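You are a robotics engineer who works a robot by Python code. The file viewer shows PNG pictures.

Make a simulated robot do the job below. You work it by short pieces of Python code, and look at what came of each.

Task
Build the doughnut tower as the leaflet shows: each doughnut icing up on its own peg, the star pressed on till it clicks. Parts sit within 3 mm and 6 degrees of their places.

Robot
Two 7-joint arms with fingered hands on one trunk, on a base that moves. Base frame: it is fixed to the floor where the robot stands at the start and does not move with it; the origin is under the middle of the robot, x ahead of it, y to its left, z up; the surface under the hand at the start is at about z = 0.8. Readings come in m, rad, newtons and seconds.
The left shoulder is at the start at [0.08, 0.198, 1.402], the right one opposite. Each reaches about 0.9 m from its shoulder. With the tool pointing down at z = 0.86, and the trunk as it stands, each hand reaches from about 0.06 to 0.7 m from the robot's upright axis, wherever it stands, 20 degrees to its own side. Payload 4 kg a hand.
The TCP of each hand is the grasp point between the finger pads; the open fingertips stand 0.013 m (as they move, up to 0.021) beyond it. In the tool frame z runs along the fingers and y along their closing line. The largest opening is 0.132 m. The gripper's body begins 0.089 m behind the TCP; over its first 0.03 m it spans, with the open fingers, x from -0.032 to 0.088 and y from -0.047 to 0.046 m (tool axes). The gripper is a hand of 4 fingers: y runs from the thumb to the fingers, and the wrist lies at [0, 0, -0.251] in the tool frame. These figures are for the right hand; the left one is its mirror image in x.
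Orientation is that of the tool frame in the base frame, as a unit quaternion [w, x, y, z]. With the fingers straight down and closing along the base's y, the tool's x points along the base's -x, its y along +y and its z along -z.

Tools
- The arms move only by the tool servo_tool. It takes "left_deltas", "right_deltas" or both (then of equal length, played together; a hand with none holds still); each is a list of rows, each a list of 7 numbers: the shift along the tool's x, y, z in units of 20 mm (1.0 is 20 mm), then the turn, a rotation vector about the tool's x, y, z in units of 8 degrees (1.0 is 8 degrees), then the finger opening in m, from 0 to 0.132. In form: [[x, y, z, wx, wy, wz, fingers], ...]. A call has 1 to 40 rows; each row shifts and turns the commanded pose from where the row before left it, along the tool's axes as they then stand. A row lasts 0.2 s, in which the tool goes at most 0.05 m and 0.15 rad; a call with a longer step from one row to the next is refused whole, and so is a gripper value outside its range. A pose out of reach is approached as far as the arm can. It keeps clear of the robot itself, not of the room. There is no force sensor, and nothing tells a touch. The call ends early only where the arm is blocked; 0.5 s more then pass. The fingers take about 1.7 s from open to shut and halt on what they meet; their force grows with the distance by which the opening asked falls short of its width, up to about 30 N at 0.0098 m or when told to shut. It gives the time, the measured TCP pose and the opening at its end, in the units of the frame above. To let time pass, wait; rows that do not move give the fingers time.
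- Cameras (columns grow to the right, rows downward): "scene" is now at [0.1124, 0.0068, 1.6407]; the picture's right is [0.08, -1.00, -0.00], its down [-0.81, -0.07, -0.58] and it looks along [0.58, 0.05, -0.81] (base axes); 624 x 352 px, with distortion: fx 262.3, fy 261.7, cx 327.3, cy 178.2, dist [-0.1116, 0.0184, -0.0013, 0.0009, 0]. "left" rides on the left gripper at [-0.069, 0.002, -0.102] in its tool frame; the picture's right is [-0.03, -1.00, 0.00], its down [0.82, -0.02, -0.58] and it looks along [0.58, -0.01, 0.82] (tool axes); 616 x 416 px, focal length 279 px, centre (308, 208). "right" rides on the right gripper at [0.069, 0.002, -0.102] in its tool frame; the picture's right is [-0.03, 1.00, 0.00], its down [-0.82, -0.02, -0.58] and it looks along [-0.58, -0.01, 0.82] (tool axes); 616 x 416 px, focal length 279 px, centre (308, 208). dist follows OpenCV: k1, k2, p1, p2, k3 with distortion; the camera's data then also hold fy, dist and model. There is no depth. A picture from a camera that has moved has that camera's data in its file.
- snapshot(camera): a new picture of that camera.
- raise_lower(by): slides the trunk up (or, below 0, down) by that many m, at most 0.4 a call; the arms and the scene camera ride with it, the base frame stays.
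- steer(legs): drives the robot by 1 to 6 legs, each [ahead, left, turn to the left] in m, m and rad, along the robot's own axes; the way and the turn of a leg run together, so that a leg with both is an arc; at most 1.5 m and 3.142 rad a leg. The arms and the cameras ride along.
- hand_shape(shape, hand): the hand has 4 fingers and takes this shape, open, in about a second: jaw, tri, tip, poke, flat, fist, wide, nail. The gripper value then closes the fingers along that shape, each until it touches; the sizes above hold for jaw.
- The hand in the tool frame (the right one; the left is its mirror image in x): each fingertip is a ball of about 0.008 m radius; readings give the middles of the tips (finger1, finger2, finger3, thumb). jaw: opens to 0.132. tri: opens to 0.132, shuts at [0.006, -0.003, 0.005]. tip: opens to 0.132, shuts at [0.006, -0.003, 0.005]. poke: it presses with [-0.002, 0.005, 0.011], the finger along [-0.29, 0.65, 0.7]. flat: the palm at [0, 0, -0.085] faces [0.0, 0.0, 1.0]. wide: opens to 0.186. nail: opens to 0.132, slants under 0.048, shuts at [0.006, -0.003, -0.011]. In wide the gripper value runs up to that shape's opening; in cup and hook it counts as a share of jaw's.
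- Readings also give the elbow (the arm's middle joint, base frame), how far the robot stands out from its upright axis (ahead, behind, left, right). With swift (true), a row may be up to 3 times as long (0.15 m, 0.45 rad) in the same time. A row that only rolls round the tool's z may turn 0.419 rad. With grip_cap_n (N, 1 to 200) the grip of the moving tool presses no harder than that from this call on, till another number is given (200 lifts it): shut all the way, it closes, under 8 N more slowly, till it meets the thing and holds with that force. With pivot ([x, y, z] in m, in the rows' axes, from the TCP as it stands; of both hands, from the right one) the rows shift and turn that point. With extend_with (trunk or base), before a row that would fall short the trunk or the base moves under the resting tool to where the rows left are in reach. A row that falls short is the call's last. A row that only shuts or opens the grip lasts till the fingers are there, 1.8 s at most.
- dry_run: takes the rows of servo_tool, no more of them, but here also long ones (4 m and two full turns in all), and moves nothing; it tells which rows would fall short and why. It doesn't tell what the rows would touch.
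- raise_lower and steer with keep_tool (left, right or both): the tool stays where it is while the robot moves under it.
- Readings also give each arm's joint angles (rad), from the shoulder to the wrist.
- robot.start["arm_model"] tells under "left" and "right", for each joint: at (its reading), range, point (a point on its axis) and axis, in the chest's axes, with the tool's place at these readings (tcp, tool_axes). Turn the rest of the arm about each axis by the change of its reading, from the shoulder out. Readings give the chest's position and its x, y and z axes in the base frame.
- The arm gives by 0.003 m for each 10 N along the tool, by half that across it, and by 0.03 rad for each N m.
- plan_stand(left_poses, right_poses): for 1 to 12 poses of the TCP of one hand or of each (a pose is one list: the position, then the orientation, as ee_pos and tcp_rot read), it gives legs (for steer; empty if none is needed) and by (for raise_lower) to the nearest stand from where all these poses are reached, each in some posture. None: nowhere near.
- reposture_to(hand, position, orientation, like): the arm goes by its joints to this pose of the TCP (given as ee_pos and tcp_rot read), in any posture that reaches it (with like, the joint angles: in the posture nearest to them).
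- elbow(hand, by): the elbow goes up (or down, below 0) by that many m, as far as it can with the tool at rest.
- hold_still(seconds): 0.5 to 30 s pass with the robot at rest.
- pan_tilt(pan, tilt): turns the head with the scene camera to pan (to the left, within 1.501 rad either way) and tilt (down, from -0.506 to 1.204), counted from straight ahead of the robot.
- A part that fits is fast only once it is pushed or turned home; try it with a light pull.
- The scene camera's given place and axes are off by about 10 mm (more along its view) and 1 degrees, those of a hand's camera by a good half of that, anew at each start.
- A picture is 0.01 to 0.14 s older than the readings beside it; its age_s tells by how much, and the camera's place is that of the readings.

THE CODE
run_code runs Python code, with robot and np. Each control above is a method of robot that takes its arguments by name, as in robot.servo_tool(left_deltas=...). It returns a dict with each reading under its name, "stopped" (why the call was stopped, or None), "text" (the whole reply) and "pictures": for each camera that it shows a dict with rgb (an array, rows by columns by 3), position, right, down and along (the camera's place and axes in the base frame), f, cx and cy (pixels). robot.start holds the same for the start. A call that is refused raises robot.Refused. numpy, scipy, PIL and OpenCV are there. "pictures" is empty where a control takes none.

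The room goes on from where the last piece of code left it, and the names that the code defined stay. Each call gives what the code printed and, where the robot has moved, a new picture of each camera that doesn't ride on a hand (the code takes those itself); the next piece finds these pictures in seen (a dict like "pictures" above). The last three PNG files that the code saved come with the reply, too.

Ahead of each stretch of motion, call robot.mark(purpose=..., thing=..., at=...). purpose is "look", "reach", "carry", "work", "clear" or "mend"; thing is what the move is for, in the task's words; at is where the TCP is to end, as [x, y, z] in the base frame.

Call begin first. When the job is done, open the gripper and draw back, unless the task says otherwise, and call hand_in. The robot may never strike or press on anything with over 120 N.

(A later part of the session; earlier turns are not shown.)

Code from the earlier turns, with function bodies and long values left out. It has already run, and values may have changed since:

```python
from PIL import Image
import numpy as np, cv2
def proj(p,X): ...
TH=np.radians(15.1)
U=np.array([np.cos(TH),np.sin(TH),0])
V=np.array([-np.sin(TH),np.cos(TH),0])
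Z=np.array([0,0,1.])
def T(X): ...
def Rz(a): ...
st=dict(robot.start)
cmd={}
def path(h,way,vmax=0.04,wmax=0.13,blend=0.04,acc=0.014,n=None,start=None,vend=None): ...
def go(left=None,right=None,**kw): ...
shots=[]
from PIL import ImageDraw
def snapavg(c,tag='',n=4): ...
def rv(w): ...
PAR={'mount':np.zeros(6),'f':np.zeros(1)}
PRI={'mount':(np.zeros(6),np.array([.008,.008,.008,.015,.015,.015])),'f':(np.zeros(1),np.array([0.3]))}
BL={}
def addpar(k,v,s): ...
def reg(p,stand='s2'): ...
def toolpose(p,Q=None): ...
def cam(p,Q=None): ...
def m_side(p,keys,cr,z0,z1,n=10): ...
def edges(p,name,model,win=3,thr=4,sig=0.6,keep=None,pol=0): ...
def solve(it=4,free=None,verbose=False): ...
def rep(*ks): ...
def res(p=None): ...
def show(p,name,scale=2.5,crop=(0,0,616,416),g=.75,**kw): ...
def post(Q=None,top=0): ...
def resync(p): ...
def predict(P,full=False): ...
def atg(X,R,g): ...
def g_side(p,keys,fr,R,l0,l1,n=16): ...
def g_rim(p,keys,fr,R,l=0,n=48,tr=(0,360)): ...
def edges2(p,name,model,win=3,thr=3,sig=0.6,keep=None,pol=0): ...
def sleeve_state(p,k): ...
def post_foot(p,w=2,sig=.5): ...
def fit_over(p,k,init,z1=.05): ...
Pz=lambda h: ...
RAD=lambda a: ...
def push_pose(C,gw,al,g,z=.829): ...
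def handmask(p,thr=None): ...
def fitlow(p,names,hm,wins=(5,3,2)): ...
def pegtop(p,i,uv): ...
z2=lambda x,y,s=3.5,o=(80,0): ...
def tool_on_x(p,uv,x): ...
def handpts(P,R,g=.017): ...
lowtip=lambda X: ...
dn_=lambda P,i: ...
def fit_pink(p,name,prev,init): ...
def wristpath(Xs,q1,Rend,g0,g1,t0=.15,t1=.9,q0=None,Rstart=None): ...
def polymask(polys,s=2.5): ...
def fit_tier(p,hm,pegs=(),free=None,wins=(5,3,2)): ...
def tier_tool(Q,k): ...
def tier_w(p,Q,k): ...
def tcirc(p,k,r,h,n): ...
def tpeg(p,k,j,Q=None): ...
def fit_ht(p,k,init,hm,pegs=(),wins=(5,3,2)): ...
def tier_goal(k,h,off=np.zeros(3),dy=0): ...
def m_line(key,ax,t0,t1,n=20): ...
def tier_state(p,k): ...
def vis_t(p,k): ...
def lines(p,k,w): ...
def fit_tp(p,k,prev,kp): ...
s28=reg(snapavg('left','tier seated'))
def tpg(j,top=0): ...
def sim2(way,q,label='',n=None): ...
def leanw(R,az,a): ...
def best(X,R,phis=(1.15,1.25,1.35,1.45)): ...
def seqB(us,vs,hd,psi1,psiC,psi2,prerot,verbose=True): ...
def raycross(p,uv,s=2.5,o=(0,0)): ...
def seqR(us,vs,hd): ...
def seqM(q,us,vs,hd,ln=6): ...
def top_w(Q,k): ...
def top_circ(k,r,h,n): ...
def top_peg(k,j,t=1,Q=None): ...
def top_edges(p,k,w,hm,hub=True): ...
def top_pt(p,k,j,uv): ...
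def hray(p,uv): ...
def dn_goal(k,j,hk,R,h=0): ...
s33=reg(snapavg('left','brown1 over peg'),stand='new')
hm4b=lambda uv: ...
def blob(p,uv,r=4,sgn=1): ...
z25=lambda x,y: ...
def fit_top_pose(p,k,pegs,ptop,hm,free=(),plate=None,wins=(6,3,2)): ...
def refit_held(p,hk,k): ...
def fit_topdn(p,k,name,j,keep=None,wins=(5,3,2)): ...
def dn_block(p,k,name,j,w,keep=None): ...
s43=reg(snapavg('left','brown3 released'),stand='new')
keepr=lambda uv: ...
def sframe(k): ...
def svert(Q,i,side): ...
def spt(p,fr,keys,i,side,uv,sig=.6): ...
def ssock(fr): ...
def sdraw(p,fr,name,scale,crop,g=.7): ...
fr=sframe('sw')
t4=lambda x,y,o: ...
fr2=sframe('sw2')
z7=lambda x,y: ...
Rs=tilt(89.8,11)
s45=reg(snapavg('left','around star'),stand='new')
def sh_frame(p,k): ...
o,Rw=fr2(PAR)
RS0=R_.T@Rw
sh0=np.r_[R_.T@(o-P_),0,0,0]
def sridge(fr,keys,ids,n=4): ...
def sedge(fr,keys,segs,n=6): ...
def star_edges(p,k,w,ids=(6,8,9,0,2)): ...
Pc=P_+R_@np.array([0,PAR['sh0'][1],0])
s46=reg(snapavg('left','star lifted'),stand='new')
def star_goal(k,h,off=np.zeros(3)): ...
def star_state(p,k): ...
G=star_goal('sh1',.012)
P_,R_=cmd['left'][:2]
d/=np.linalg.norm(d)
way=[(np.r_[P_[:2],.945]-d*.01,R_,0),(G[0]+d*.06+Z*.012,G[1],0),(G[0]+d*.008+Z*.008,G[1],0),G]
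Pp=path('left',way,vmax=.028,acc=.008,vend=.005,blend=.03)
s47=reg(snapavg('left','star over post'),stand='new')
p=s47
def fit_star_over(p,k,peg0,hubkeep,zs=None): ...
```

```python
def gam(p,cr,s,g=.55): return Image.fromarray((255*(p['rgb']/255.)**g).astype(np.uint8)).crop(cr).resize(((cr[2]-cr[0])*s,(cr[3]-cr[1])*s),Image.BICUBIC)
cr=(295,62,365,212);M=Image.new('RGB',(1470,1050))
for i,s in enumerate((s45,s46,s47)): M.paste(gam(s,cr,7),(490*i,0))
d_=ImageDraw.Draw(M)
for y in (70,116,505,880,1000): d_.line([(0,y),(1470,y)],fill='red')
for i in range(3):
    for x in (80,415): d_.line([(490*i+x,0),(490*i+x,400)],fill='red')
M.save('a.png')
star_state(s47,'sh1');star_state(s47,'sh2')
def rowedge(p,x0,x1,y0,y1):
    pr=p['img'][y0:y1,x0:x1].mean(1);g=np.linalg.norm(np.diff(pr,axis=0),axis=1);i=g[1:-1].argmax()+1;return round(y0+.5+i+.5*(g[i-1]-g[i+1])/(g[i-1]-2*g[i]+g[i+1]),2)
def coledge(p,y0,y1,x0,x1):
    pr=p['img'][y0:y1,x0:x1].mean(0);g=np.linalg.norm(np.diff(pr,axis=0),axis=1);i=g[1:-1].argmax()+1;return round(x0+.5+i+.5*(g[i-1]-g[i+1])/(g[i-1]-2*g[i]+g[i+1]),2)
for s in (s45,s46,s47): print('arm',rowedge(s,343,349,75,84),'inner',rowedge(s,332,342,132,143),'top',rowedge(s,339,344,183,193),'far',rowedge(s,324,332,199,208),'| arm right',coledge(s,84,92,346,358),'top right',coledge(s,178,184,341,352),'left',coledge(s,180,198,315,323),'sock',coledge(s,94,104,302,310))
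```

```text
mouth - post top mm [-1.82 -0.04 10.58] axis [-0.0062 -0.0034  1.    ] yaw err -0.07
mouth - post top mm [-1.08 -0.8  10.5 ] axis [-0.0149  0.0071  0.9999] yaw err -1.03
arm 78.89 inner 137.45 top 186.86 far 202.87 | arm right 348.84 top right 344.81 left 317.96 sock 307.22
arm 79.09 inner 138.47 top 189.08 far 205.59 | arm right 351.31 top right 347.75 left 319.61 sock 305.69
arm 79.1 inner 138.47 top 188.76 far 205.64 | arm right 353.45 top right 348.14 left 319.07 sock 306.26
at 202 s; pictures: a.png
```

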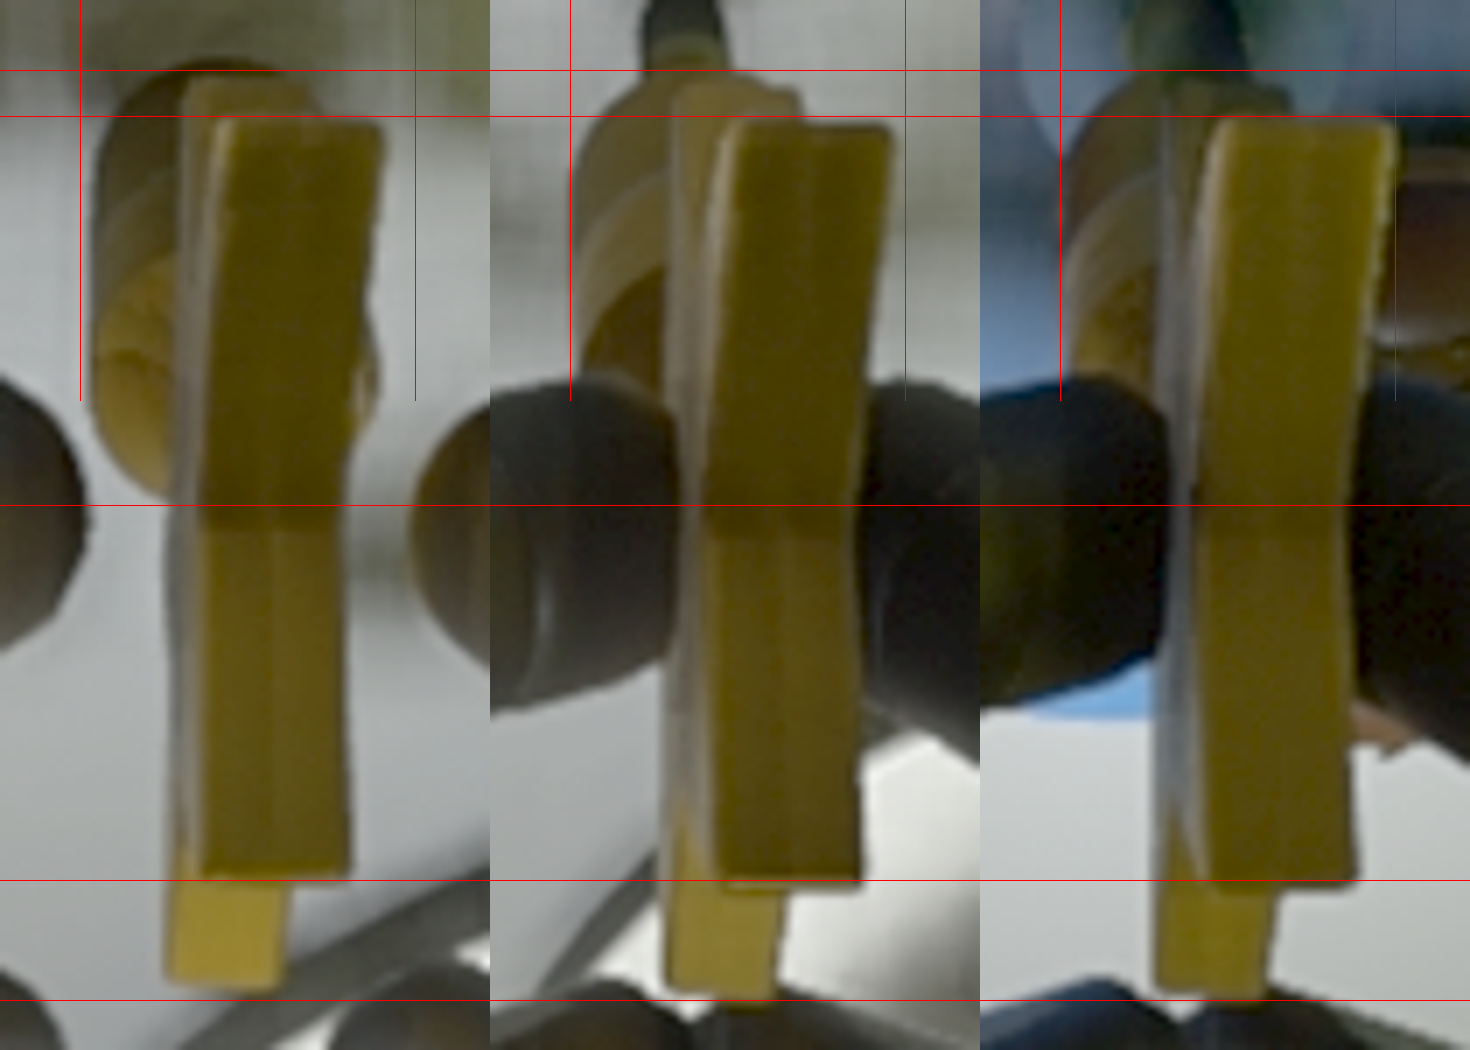

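```python
def mouth_edges(p,k,w,keep): edges2(p,k+'mouth',g_rim(p,[k,'sgeo'],ssock(sh_frame(p,k)),PAR['sgeo'][3],n=24,tr=(-100,100)),w,thr=1.5,sig=.6,keep=keep)
for w in (3,2):
    mouth_edges(s45,'sh0',w,lambda uv:uv[:,0]<330);solve(2,free=['sgeo','sh0'])
print(BL[(s45['id'],'sh0mouth')]['fun'](PAR).round(1));rep('sgeo');rep('sh0')
for w in (3,2):
    mouth_edges(s46,'sh1',w,lambda uv:uv[:,0]<317);solve(2,free=['sh1'])
print(BL[(s46['id'],'sh1mouth')]['fun'](PAR).round(1));rep('sh1');res(s46)
for n in list(BL):
    if n[0]==s47['id'] and n[1].startswith('sh2'): BL.pop(n)
addpar('sh2',PAR['sh1'].copy(),[.0002,.0002,.0002,.003,.004,.01])
for w in (2,2):
    star_edges(s47,'sh2',w,ids=(8,9,0,2));BL.pop((s47['id'],'sh2sock'));mouth_edges(s47,'sh2',w,lambda uv:(uv[:,0]<317)&(uv[:,1]<84));solve(2,free=['sh2'])
rep('sh2');star_state(s47,'sh1');star_state(s47,'sh2')
M=Image.new('RGB',(1470,700))
for i,(s,k) in enumerate(((s45,'sh0'),(s46,'sh1'),(s47,'sh2'))): M.paste(sdraw(s,sh_frame(s,k),'a.png',7,(295,40,365,140),g=.55),(490*i,0))
M.save('a.png')
print(T(sh_frame(s45,'sh0')(PAR)[0]-sh_frame(s45,'sh0')(PAR)[1][:,2]*PAR['sgeo'][4]))
```

```text
[ 0.1 -0.   0.  -0.1  0.  -0.1 -0.1 -0.2  0.1  0.3  0.2  0.5  0.2 -0.1]
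sgeo [25.2 12.8  6.2  8.3 40.9 17. ] +- [0.  0.1 0.1 0.3 0.4 3. ]
sh0 [-18.6  -0.4   1.3   3.2  -1.3   3.6] +- [0.1 0.1 0.3 2.3 2.6 4.8]
[-1.2  0.4  0.3  0.3  0.2  0.2  0.2 -0.1  0.  -0.3]
sh1 [-18.9  -0.6  -0.4 -18.2   6.    2.8] +- [0.1 0.1 0.3 2.8 2.9 5.1]
{(88, 'sh1r6'): (4, 0.78), (88, 'sh1r8'): (4, 0.09), (88, 'sh1r9'): (4, 0.63), (88, 'sh1r0'): (4, 0.36), (88, 'sh1r2'): (4, 0.52), (88, 'sh1right'): (6, 0.36), (88, 'sh1right2'): (3, 0.04), (88, 'sh1left'): (7, 0.36), (88, 'sh1sock'): (10, 0.12), (88, 'sh1mouth'): (10, 0.25)}
sh2 [-18.9  -0.7  -0.5 -20.2   4.8  11.5] +- [0.1 0.1 0.2 2.4 2.6 4.5]
mouth - post top mm [-1.72 -0.22 10.67] axis [-0.0086 -0.0002  1.    ] yaw err -0.0
mouth - post top mm [-1.56 -0.13 10.7 ] axis [-0.0083 -0.0015  1.    ] yaw err -0.51
Traceback (most recent call last):
  File "code156", line 15, in <module>
    for i,(s,k) in enumerate(((s45,'sh0'),(s46,'sh1'),(s47,'sh2'))): M.paste(sdraw(s,sh_frame(s,k),'a.png',7,(295,40,365,140),g=.55),(490*i,0))
                                                                             ~~~~~^^^^^^^^^^^^^^^^^^^^^^^^^^^^^^^^^^^^^^^^^^^^^^^^^^
  File "code148", line 17, in sdraw
    show(p,name,scale,crop,g=g);im=Image.open(name);d=ImageDraw.Draw(im);c=cam(p);o,R=fr(PAR);G_=PAR['sgeo']
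    ~~~~^^^^^^^^^^^^^^^^^^^^^^^
  File "code16", line 96, in show
    c=cam(p);overlay(c,name,scale,crop,g=g,**kw);im=Image.open(name);d=ImageDraw.Draw(im)
             ~~~~~~~^^^^^^^^^^^^^^^^^^^^^^^^^^^^
  File "code10", line 4, in overlay
    im=Image.fromarray(gam(p,g)['rgb']).crop(crop);im=im.resize((int(im.width*scale),int(im.height*scale)),Image.BICUBIC);d=ImageDraw.Draw(im)
                       ~~~^^^^^
TypeError: gam() missing 1 required positional argument: 's'
at 202 s; pictures: none, as the robot has not moved
```

```python
gamc=gam
def gam(p,g): return {**p,'rgb':(255*(p['rgb']/255.)**g).astype(np.uint8)}
resync(s47)
go(left=[star_goal('sh2',h,-U*.0003) for h in (.008,.0045,.0025)])
s48=reg(snapavg('left','star at tip'),stand='new');p=s48
addpar(p['k'],PAR[s47['k']].copy(),[.001,.001,.001,.003,.003,.003])
def fit_star2(p,k,kp,hubkeep,zs=None,tight=True):
    keepr=lambda uv:((uv[:,1]<122)&((uv[:,0]>380)|(uv[:,1]>88)|(uv[:,1]<8)))
    for w in (5,2.5,2):
        b=PAR['blu'];edges2(p,'toprim',top_circ('tope',b[3],0,150),w,sig=.8,keep=keepr)
        edges2(p,'tophub',top_circ('tope',b[5],b[4],60),min(w,3),thr=2,sig=.6,keep=hubkeep)
        dn_block(p,'tope','o_b3',0,w);dn_block(p,'tope','o_b1c',2,w)
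        if zs: edges(p,'postside',m_side(p,['base'],lambda Q:(post(Q),Q['base'][9]),*zs,6),2,thr=2,sig=.6)
        solve(2,free=[p['k']])
    addpar(k,PAR[kp].copy(),[.0002,.0002,.0002,.003,.004,.01] if tight else [.002,.0005,.003,.01,.05,.02])
    for w in ((2,2) if tight else (6,3,2)):
        star_edges(p,k,w,ids=(8,9,0,2));BL.pop((p['id'],k+'sock'),None);mouth_edges(p,k,min(w,3),lambda uv:(uv[:,0]<317)&(uv[:,1]<84));solve(2,free=[k])
    rep(p['k']);rep(k);res(p);m=star_state(p,k)
    sdraw(p,sh_frame(p,k),'a.png',6,(260,20,390,215),g=.55);return m
fit_star2(s48,'sh3','sh2',lambda uv:uv[:,1]<78)
```

```text
left uvz [ 0.6755 -0.2016  0.9541] err mm [ 1.1 -1.1  0.7] deg [0.37 0.3  0.08] grip 0.0106 q [0.258, 0.003, 0.827, 0.934, 2.597, 2.115, -0.518] elbow [ 0.368  -0.1013  1.1788] t 202.4
shot90 [-1.5  0.8 -0.2 -2.  -7.  -1.6] +- [0.2 0.2 0.2 2.5 1.8 2.3]
sh3 [-18.9  -0.7  -0.5 -22.7   3.7  13.4] +- [0.1 0.1 0.2 2.4 2.8 4.7]
{(90, 'toprim'): (29, 0.11), (90, 'tophub'): (31, 0.19), (90, 'o_b3'): (62, 0.63), (90, 'o_b1c'): (25, 0.66), (90, 'sh3r8'): (4, 0.46), (90, 'sh3r9'): (4, 1.24), (90, 'sh3r0'): (4, 0.6), (90, 'sh3r2'): (4, 0.5), (90, 'sh3right'): (7, 0.34), (90, 'sh3right2'): (3, 0.06), (90, 'sh3left'): (7, 0.24), (90, 'sh3mouth'): (6, 0.29)}
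mouth - post top mm [-0.04  0.46  2.61] axis [-0.     -0.0036  1.    ] yaw err -0.15
at 202 s; pictures: scene, a.png
```

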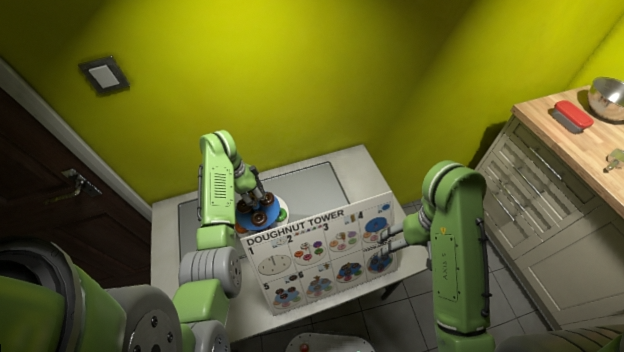

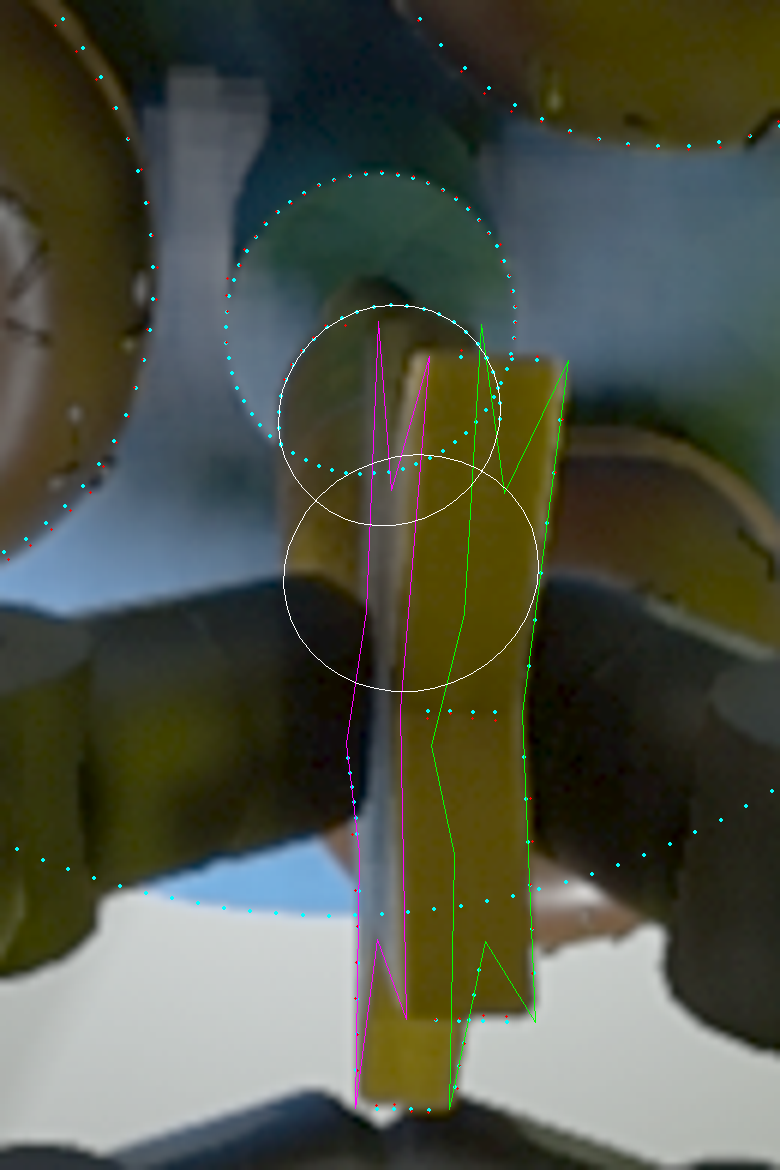

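```python
resync(s48)
robot.mark(purpose='work',thing='star',at=[float(x) for x in star_goal('sh3',-.015)[0]])
go(left=[star_goal('sh3',h,-U*.0002+V*.0002) for h in (.001,-.0008,-.0028,-.005,-.007)])
s49=reg(snapavg('left','star entered'),stand='new');p=s49
addpar(p['k'],PAR[s48['k']].copy(),[.001,.001,.001,.003,.003,.003])
fit_star2(s49,'sh4','sh3',lambda uv:uv[:,1]<80,tight=False);print(st['left_fingertips'])
```

```text
left uvz [ 0.675  -0.202   0.9443] err mm [ 0.4 -1.7  0.4] deg [-0.14  0.4  -0.12] grip 0.0106 q [0.264, 0.002, 0.801, 0.939, 2.627, 2.077, -0.504] elbow [ 0.3662 -0.0997  1.1746] t 203.7
shot91 [-1.7  1.3 -0.3 -1.8 -9.7 -0. ] +- [0.1 0.2 0.2 2.5 1.8 2.2]
sh4 [-19.1  -0.5  -1.3 -32.1   3.6  11.9] +- [0.1 0.1 0.3 4.5 4.1 5. ]
{(91, 'toprim'): (26, 0.15), (91, 'tophub'): (28, 0.19), (91, 'o_b3'): (59, 0.66), (91, 'o_b1c'): (27, 0.71), (91, 'sh4r8'): (4, 0.24), (91, 'sh4r9'): (4, 1.24), (91, 'sh4r0'): (4, 0.66), (91, 'sh4r2'): (4, 1.02), (91, 'sh4right'): (7, 0.42), (91, 'sh4right2'): (4, 0.03), (91, 'sh4left'): (8, 0.27), (91, 'sh4mouth'): (6, 0.56)}
mouth - post top mm [-1.27  0.48 -6.62] axis [0.0054 0.0058 1.    ] yaw err -0.12
[[-0.0178, 0.0075, 0.0015], [0.0177, 0.0052, 0.0007], [0.0183, -0.0044, 0.0008], [-0.0186, -0.0096, 0.0032]]
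at 204 s; pictures: scene, a.png
```

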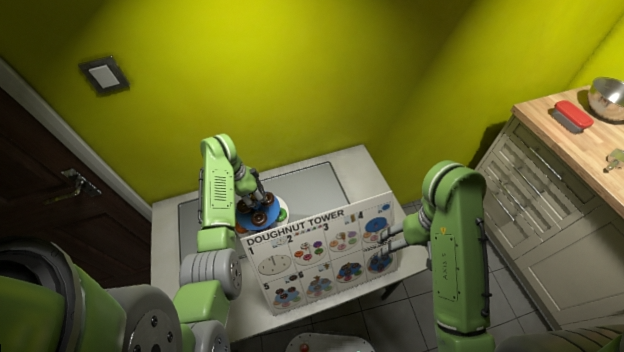

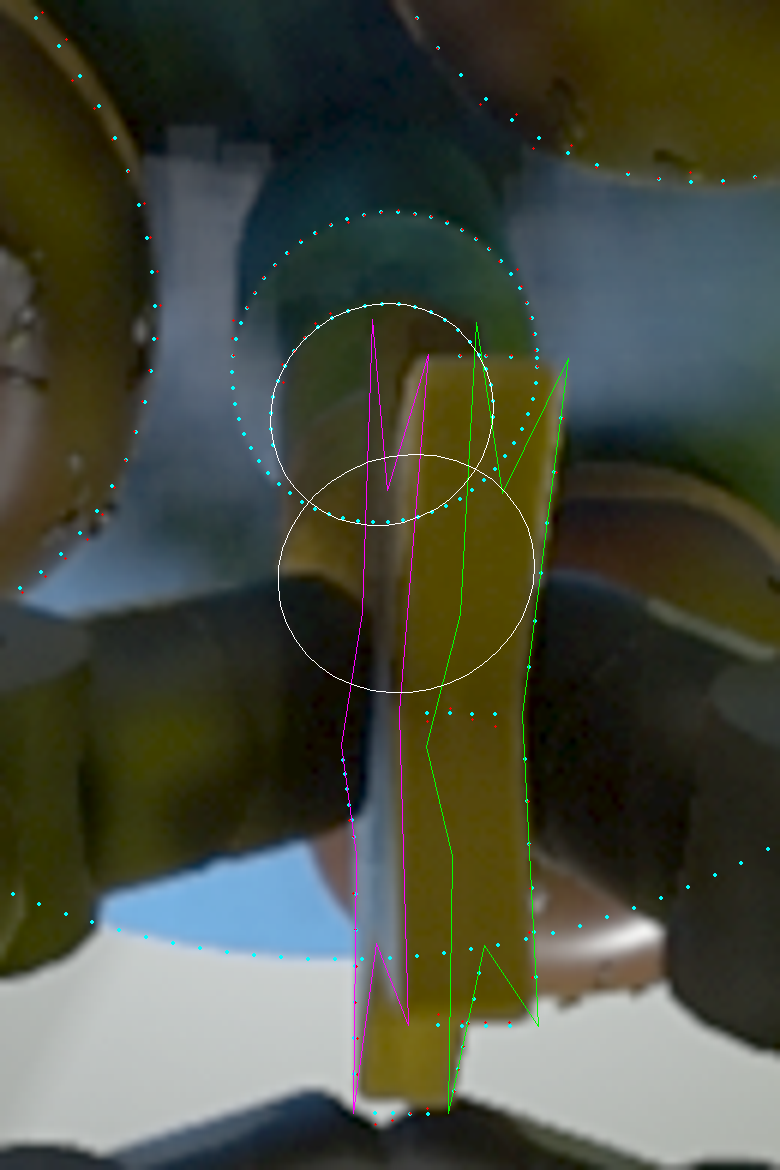

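```python
star_state(s49,'sh3')
P_,R_,_=cmd['left'];P_=P_.copy()
def marks(s): return ['%.2f'%x for x in (rowedge(s,343,349,73,86),rowedge(s,339,344,183,197))]
print(marks(s48),marks(s49))
go(left=[(P_-Z*h+U*.0003,R_,0.0) for h in (.002,.004,.006,.008,.0095,.0105)])
s50=reg(snapavg('left','star pressed'),stand='new');p=s50
addpar(p['k'],PAR[s49['k']].copy(),[.001,.001,.001,.003,.003,.003])
fit_star2(s50,'sh5','sh3',lambda uv:(uv[:,1]<84)&(uv[:,0]<340),tight=False);print(st['left_fingertips'],marks(s50));star_state(s50,'sh3')
print('hub top - post top',(top_w(PAR,'tope')[0][2]+PAR['blu'][4]-post(top=1)[2])*1000)
```

```text
mouth - post top mm [-0.65  0.1  -7.35] axis [-0.0041  0.006   1.    ] yaw err -0.1
['78.98', '188.82'] ['78.77', '189.91']
left uvz [ 0.6757 -0.2017  0.938 ] err mm [ 0.8 -1.4  4.6] deg [ 0.04 -0.01  0.08] grip 0.0108 q [0.262, 0.014, 0.78, 0.932, 2.639, 2.049, -0.49] elbow [ 0.3677 -0.098   1.1727] t 205.1
shot92 [ -1.5   1.   -0.2  -1.2 -10.5   1.3] +- [0.2 0.2 0.2 2.6 1.9 2.1]
sh5 [-19.1  -0.3  -2.1 -31.5   6.4  12.9] +- [0.1 0.1 0.3 4.3 3.8 4.9]
{(92, 'toprim'): (23, 0.12), (92, 'tophub'): (19, 0.21), (92, 'o_b3'): (67, 0.65), (92, 'o_b1c'): (29, 0.7), (92, 'sh5r8'): (4, 0.18), (92, 'sh5r9'): (4, 1.14), (92, 'sh5r0'): (4, 0.57), (92, 'sh5r2'): (4, 0.16), (92, 'sh5right'): (7, 0.31), (92, 'sh5right2'): (4, 0.22), (92, 'sh5left'): (8, 0.36), (92, 'sh5mouth'): (7, 0.31)}
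mouth - post top mm [ -0.72   0.93 -11.33] axis [-0.0017  0.0051  1.    ] yaw err -0.01
[[-0.0178, 0.0075, 0.0015], [0.0177, 0.0052, 0.0007], [0.0183, -0.0044, 0.0008], [-0.0177, -0.008, 0.0026]] ['81.85', '191.94']
mouth - post top mm [  0.15   0.58 -12.83] axis [-0.0104  0.0025  0.9999] yaw err 0.06
hub top - post top -14.946143576511917
at 205 s; pictures: scene, a.png
```

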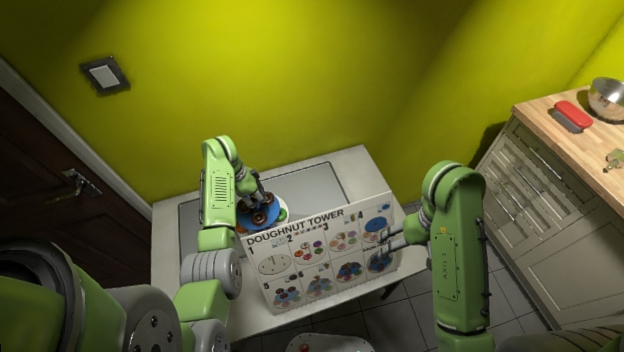

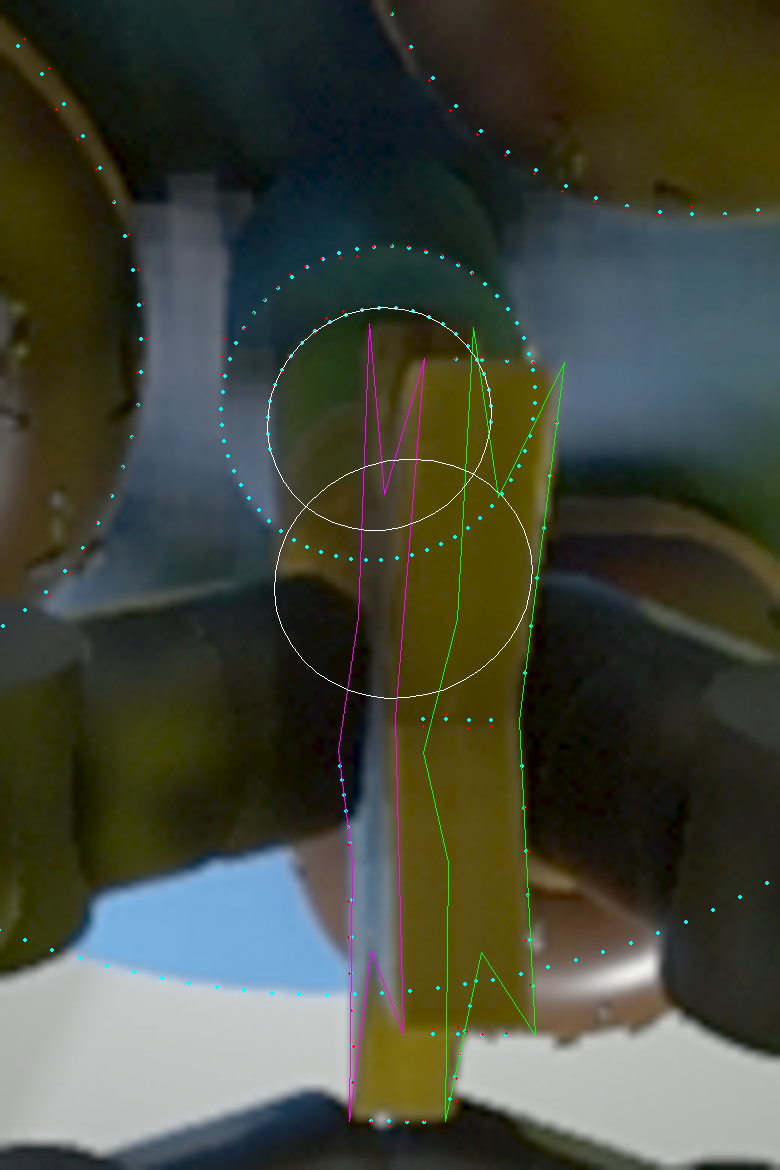

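```python
addpar('ring',[.012],[.003])
for s,frm,keys,kp in ((s46,sh_frame(s46,'sh1'),['sh1'],lambda uv:uv[:,0]<317),(s33,fr,['sw'],None),(s28,fr,['sw'],None)):
    pass
M=Image.new('RGB',(1500,750))
for i,(s,frm,cr,sc) in enumerate(((s46,sh_frame(s46,'sh1'),(295,60,345,135),10),(s33,fr,(50,15,112,80),8),(s45,sh_frame(s45,'sh0'),(295,60,345,135),10))):
    im=sdraw(s,frm,'a.png',sc,cr,g=.5);d_=ImageDraw.Draw(im);o,R=frm(PAR);t=np.linspace(0,2*np.pi,30)
    for h,col in ((.010,'cyan'),(.012,'red'),(.014,'yellow')):
        for uv in proj(cam(s),o+np.c_[.0083*np.cos(t),.0083*np.sin(t),-PAR['sgeo'][4]+h+0*t]@R.T): x,y=(uv[0]+.5-cr[0])*sc,(uv[1]+.5-cr[1])*sc;d_.ellipse([x-1.5,y-1.5,x+1.5,y+1.5],fill=col)
    M.paste(im,(500*i,0))
M.save('a.png')
print([(s['id'],s['cam'],s['tag']) for s in shots[:12]])
r_=snapavg('right','leaflet',n=6);Image.fromarray(r_['rgb']).resize((1540,1040),Image.LANCZOS).save('b.png')
```

```text
[(0, 'scene', 'start'), (1, 'left', 'start'), (2, 'right', 'start'), (3, 'right', 'raised'), (4, 'left', 'wait'), (5, 'scene', 'wait'), (6, 'right', 'mid'), (7, 'left', 'mid'), (8, 'scene', 'mid'), (9, 'left', 'stand'), (10, 'scene', 'stand'), (11, 'left', 'above white')]
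at 205 s; pictures: a.png, b.png
```

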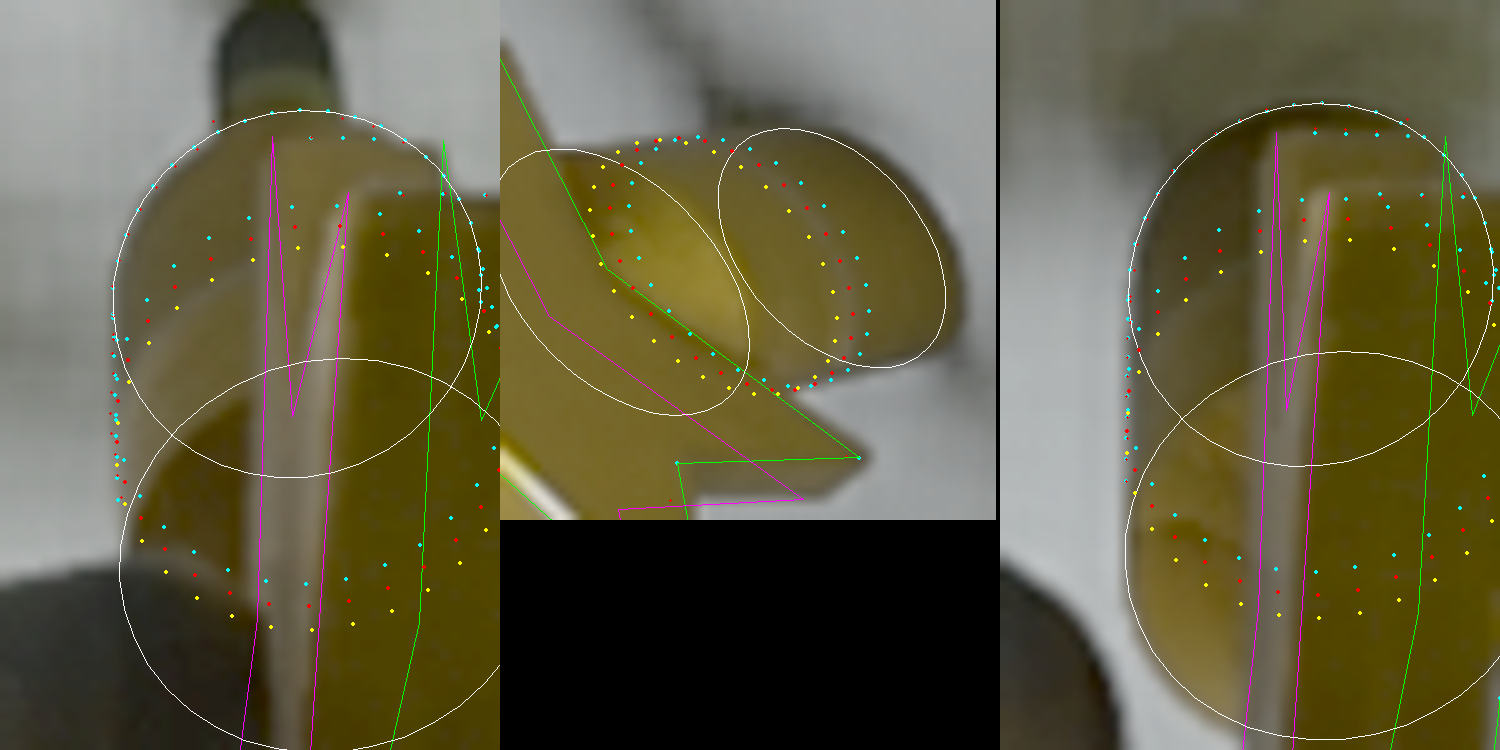

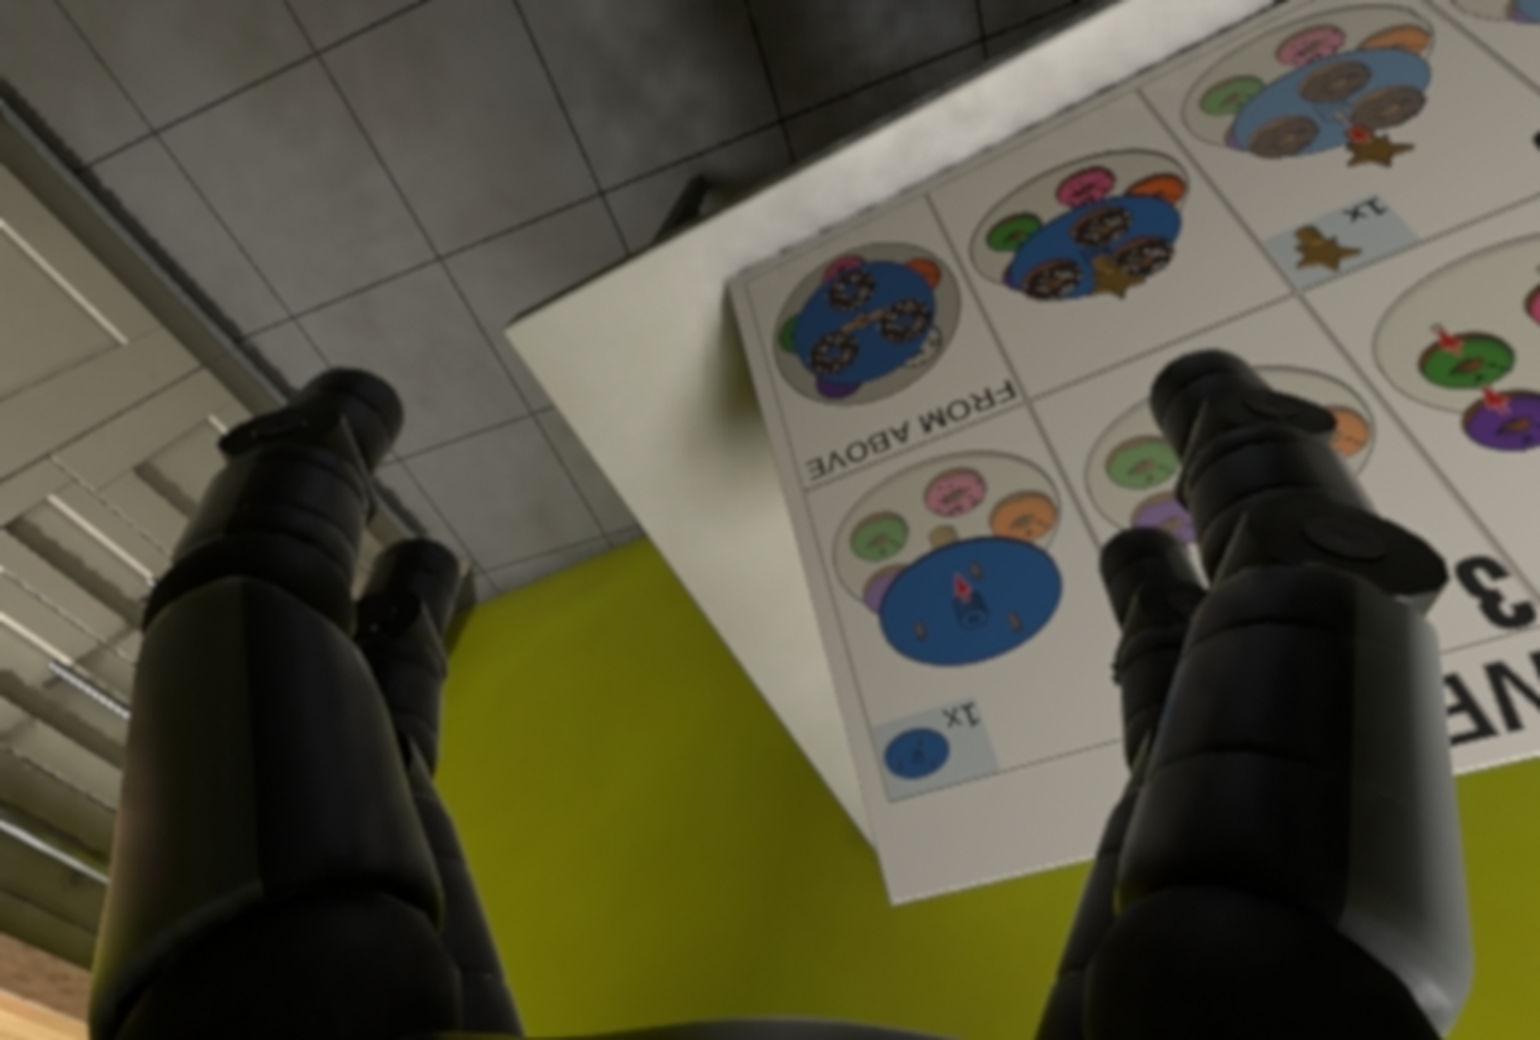

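```python
P_,R_,_=cmd['left'];P_=P_.copy()
go(left=[(P_-Z*h,R_,0.0) for h in (.001,.002,.003,.004)],grip_cap_n=32)
s51=reg(snapavg('left','star pressed 2'),stand='new');p=s51
addpar(p['k'],PAR[s50['k']].copy(),[.001,.001,.001,.003,.003,.003])
fit_star2(s51,'sh6','sh5',lambda uv:(uv[:,1]<86)&(uv[:,0]<340),tight=False);print(st['left_fingertips'],marks(s51))
M=Image.new('RGB',(1500,1000))
for i,s in enumerate((s49,s50,s51)): M.paste(gamc(s,(280,30,380,230),5,.5),(500*i,0))
M.save('b.png')
```

```text
left uvz [ 0.6754 -0.2023  0.9377] err mm [ 0.6 -2.1  8.3] deg [ 0.36 -0.06  0.09] grip 0.0109 q [0.258, 0.019, 0.775, 0.929, 2.637, 2.042, -0.483] elbow [ 0.3666 -0.0977  1.1737] t 206.2
shot94 [ -1.    1.4  -0.4  -0.9 -11.5   2.9] +- [0.2 0.2 0.2 2.6 1.9 2. ]
sh6 [-19.2  -0.2  -2.8 -30.2   4.9  13.4] +- [0.1 0.1 0.3 4.5 3.8 6.3]
{(94, 'toprim'): (24, 0.12), (94, 'tophub'): (20, 0.24), (94, 'o_b3'): (68, 0.65), (94, 'o_b1c'): (29, 0.61), (94, 'sh6r8'): (4, 0.42), (94, 'sh6r9'): (4, 0.56), (94, 'sh6r0'): (4, 0.32), (94, 'sh6r2'): (4, 0.07), (94, 'sh6right'): (7, 0.33), (94, 'sh6right2'): (4, 0.3), (94, 'sh6left'): (8, 0.5), (94, 'sh6mouth'): (6, 0.24)}
mouth - post top mm [ -0.71   1.22 -11.2 ] axis [-0.0061 -0.0014  1.    ] yaw err 0.15
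[[-0.0178, 0.0075, 0.0015], [0.0177, 0.0052, 0.0007], [0.0183, -0.0044, 0.0008], [-0.018, -0.0077, 0.0022]] ['79.77', '192.72']
at 206 s; pictures: scene, a.png, b.png
```

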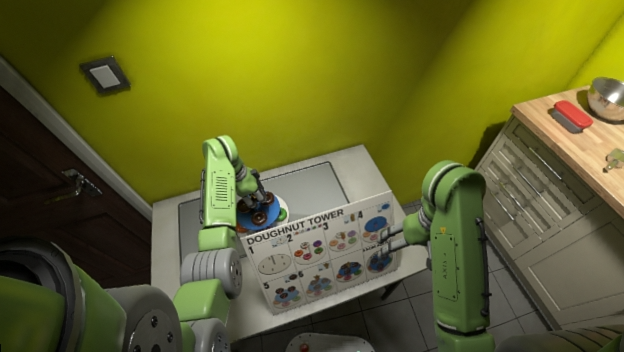

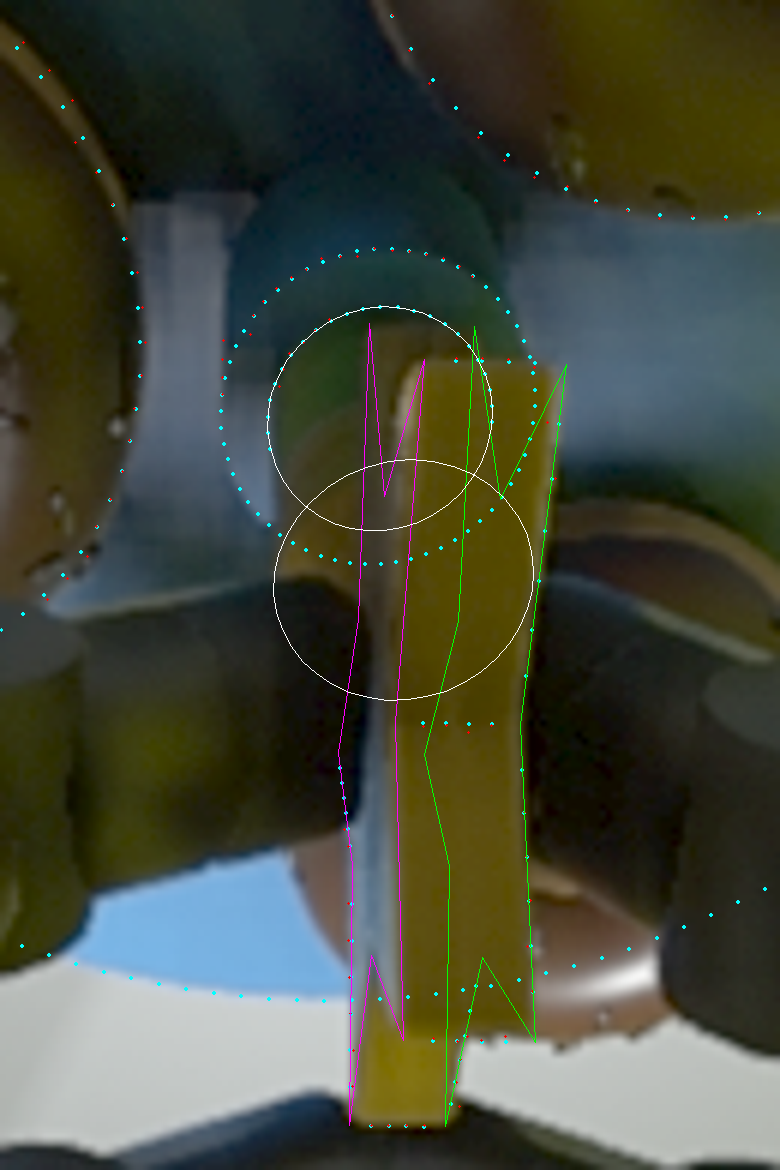

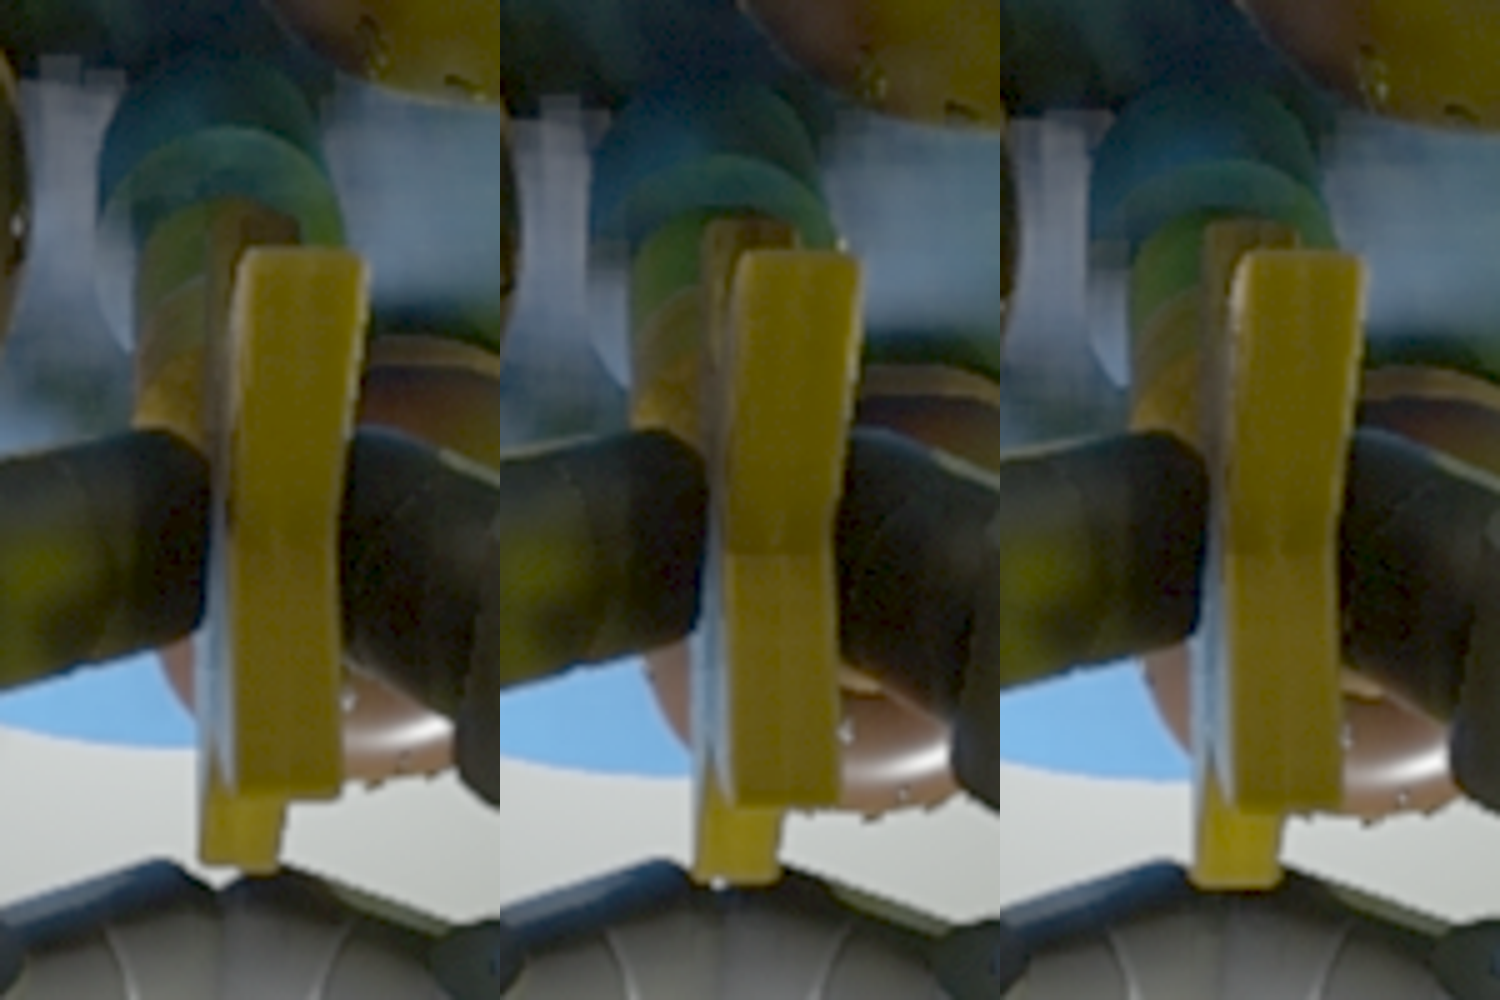

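```python
P_,R_,_=cmd['left'];P_=P_.copy()
robot.mark(purpose='work',thing='star',at=[float(x) for x in P_+Z*.012])
go(left=[(P_+Z*h,R_,0.0) for h in (.003,.0065,.009,.0105)])
s52=reg(snapavg('left','star pull 1'),stand='new');p=s52
addpar(p['k'],PAR[s51['k']].copy(),[.001,.001,.001,.003,.003,.003])
fit_star2(s52,'sh7','sh5',lambda uv:(uv[:,1]<86)&(uv[:,0]<340),tight=False);print(st['left_fingertips'],marks(s52))
print('tool z by picture',[round(float(toolpose(s)[0][2]),4) for s in (s49,s50,s51,s52)],'by readings',[round(float(s['P0'][2]),4) for s in (s49,s50,s51,s52)],'cmd',cmd['left'][0][2].round(4))
M=Image.new('RGB',(1500,1000))
for i,s in enumerate((s49,s51,s52)): M.paste(gamc(s,(280,30,380,230),5,.5),(500*i,0))
M.save('b.png')
```

```text
left uvz [ 0.6753 -0.2007  0.9382] err mm [ 0.5 -0.4 -1.7] deg [0.12 0.47 0.1 ] grip 0.0107 q [0.262, 0.016, 0.785, 0.93, 2.63, 2.063, -0.494] elbow [ 0.3669 -0.1017  1.1755] t 207.1
shot95 [ -1.4   0.9   0.2  -0.8 -12.4   3.6] +- [0.2 0.2 0.2 2.6 2.  2.1]
sh7 [-19.2  -0.3  -1.8 -28.7   8.9  13. ] +- [0.1 0.1 0.3 4.5 3.9 5.7]
{(95, 'toprim'): (23, 0.12), (95, 'tophub'): (20, 0.28), (95, 'o_b3'): (66, 0.68), (95, 'o_b1c'): (29, 0.59), (95, 'sh7r8'): (4, 0.17), (95, 'sh7r9'): (4, 0.64), (95, 'sh7r0'): (4, 0.66), (95, 'sh7r2'): (4, 0.55), (95, 'sh7right'): (6, 0.27), (95, 'sh7right2'): (4, 0.13), (95, 'sh7left'): (8, 0.36), (95, 'sh7mouth'): (6, 0.21)}
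mouth - post top mm [ -1.08   0.96 -11.33] axis [0.002 0.008 1.   ] yaw err 0.19
[[-0.0178, 0.0075, 0.0015], [0.0177, 0.0052, 0.0007], [0.0183, -0.0044, 0.0008], [-0.0194, -0.0079, 0.003]] ['78.54', '191.88']
tool z by picture [0.9437, 0.9381, 0.9374, 0.9384] by readings [0.9439, 0.9383, 0.9378, 0.9382] cmd 0.9399
at 207 s; pictures: scene, a.png, b.png
```

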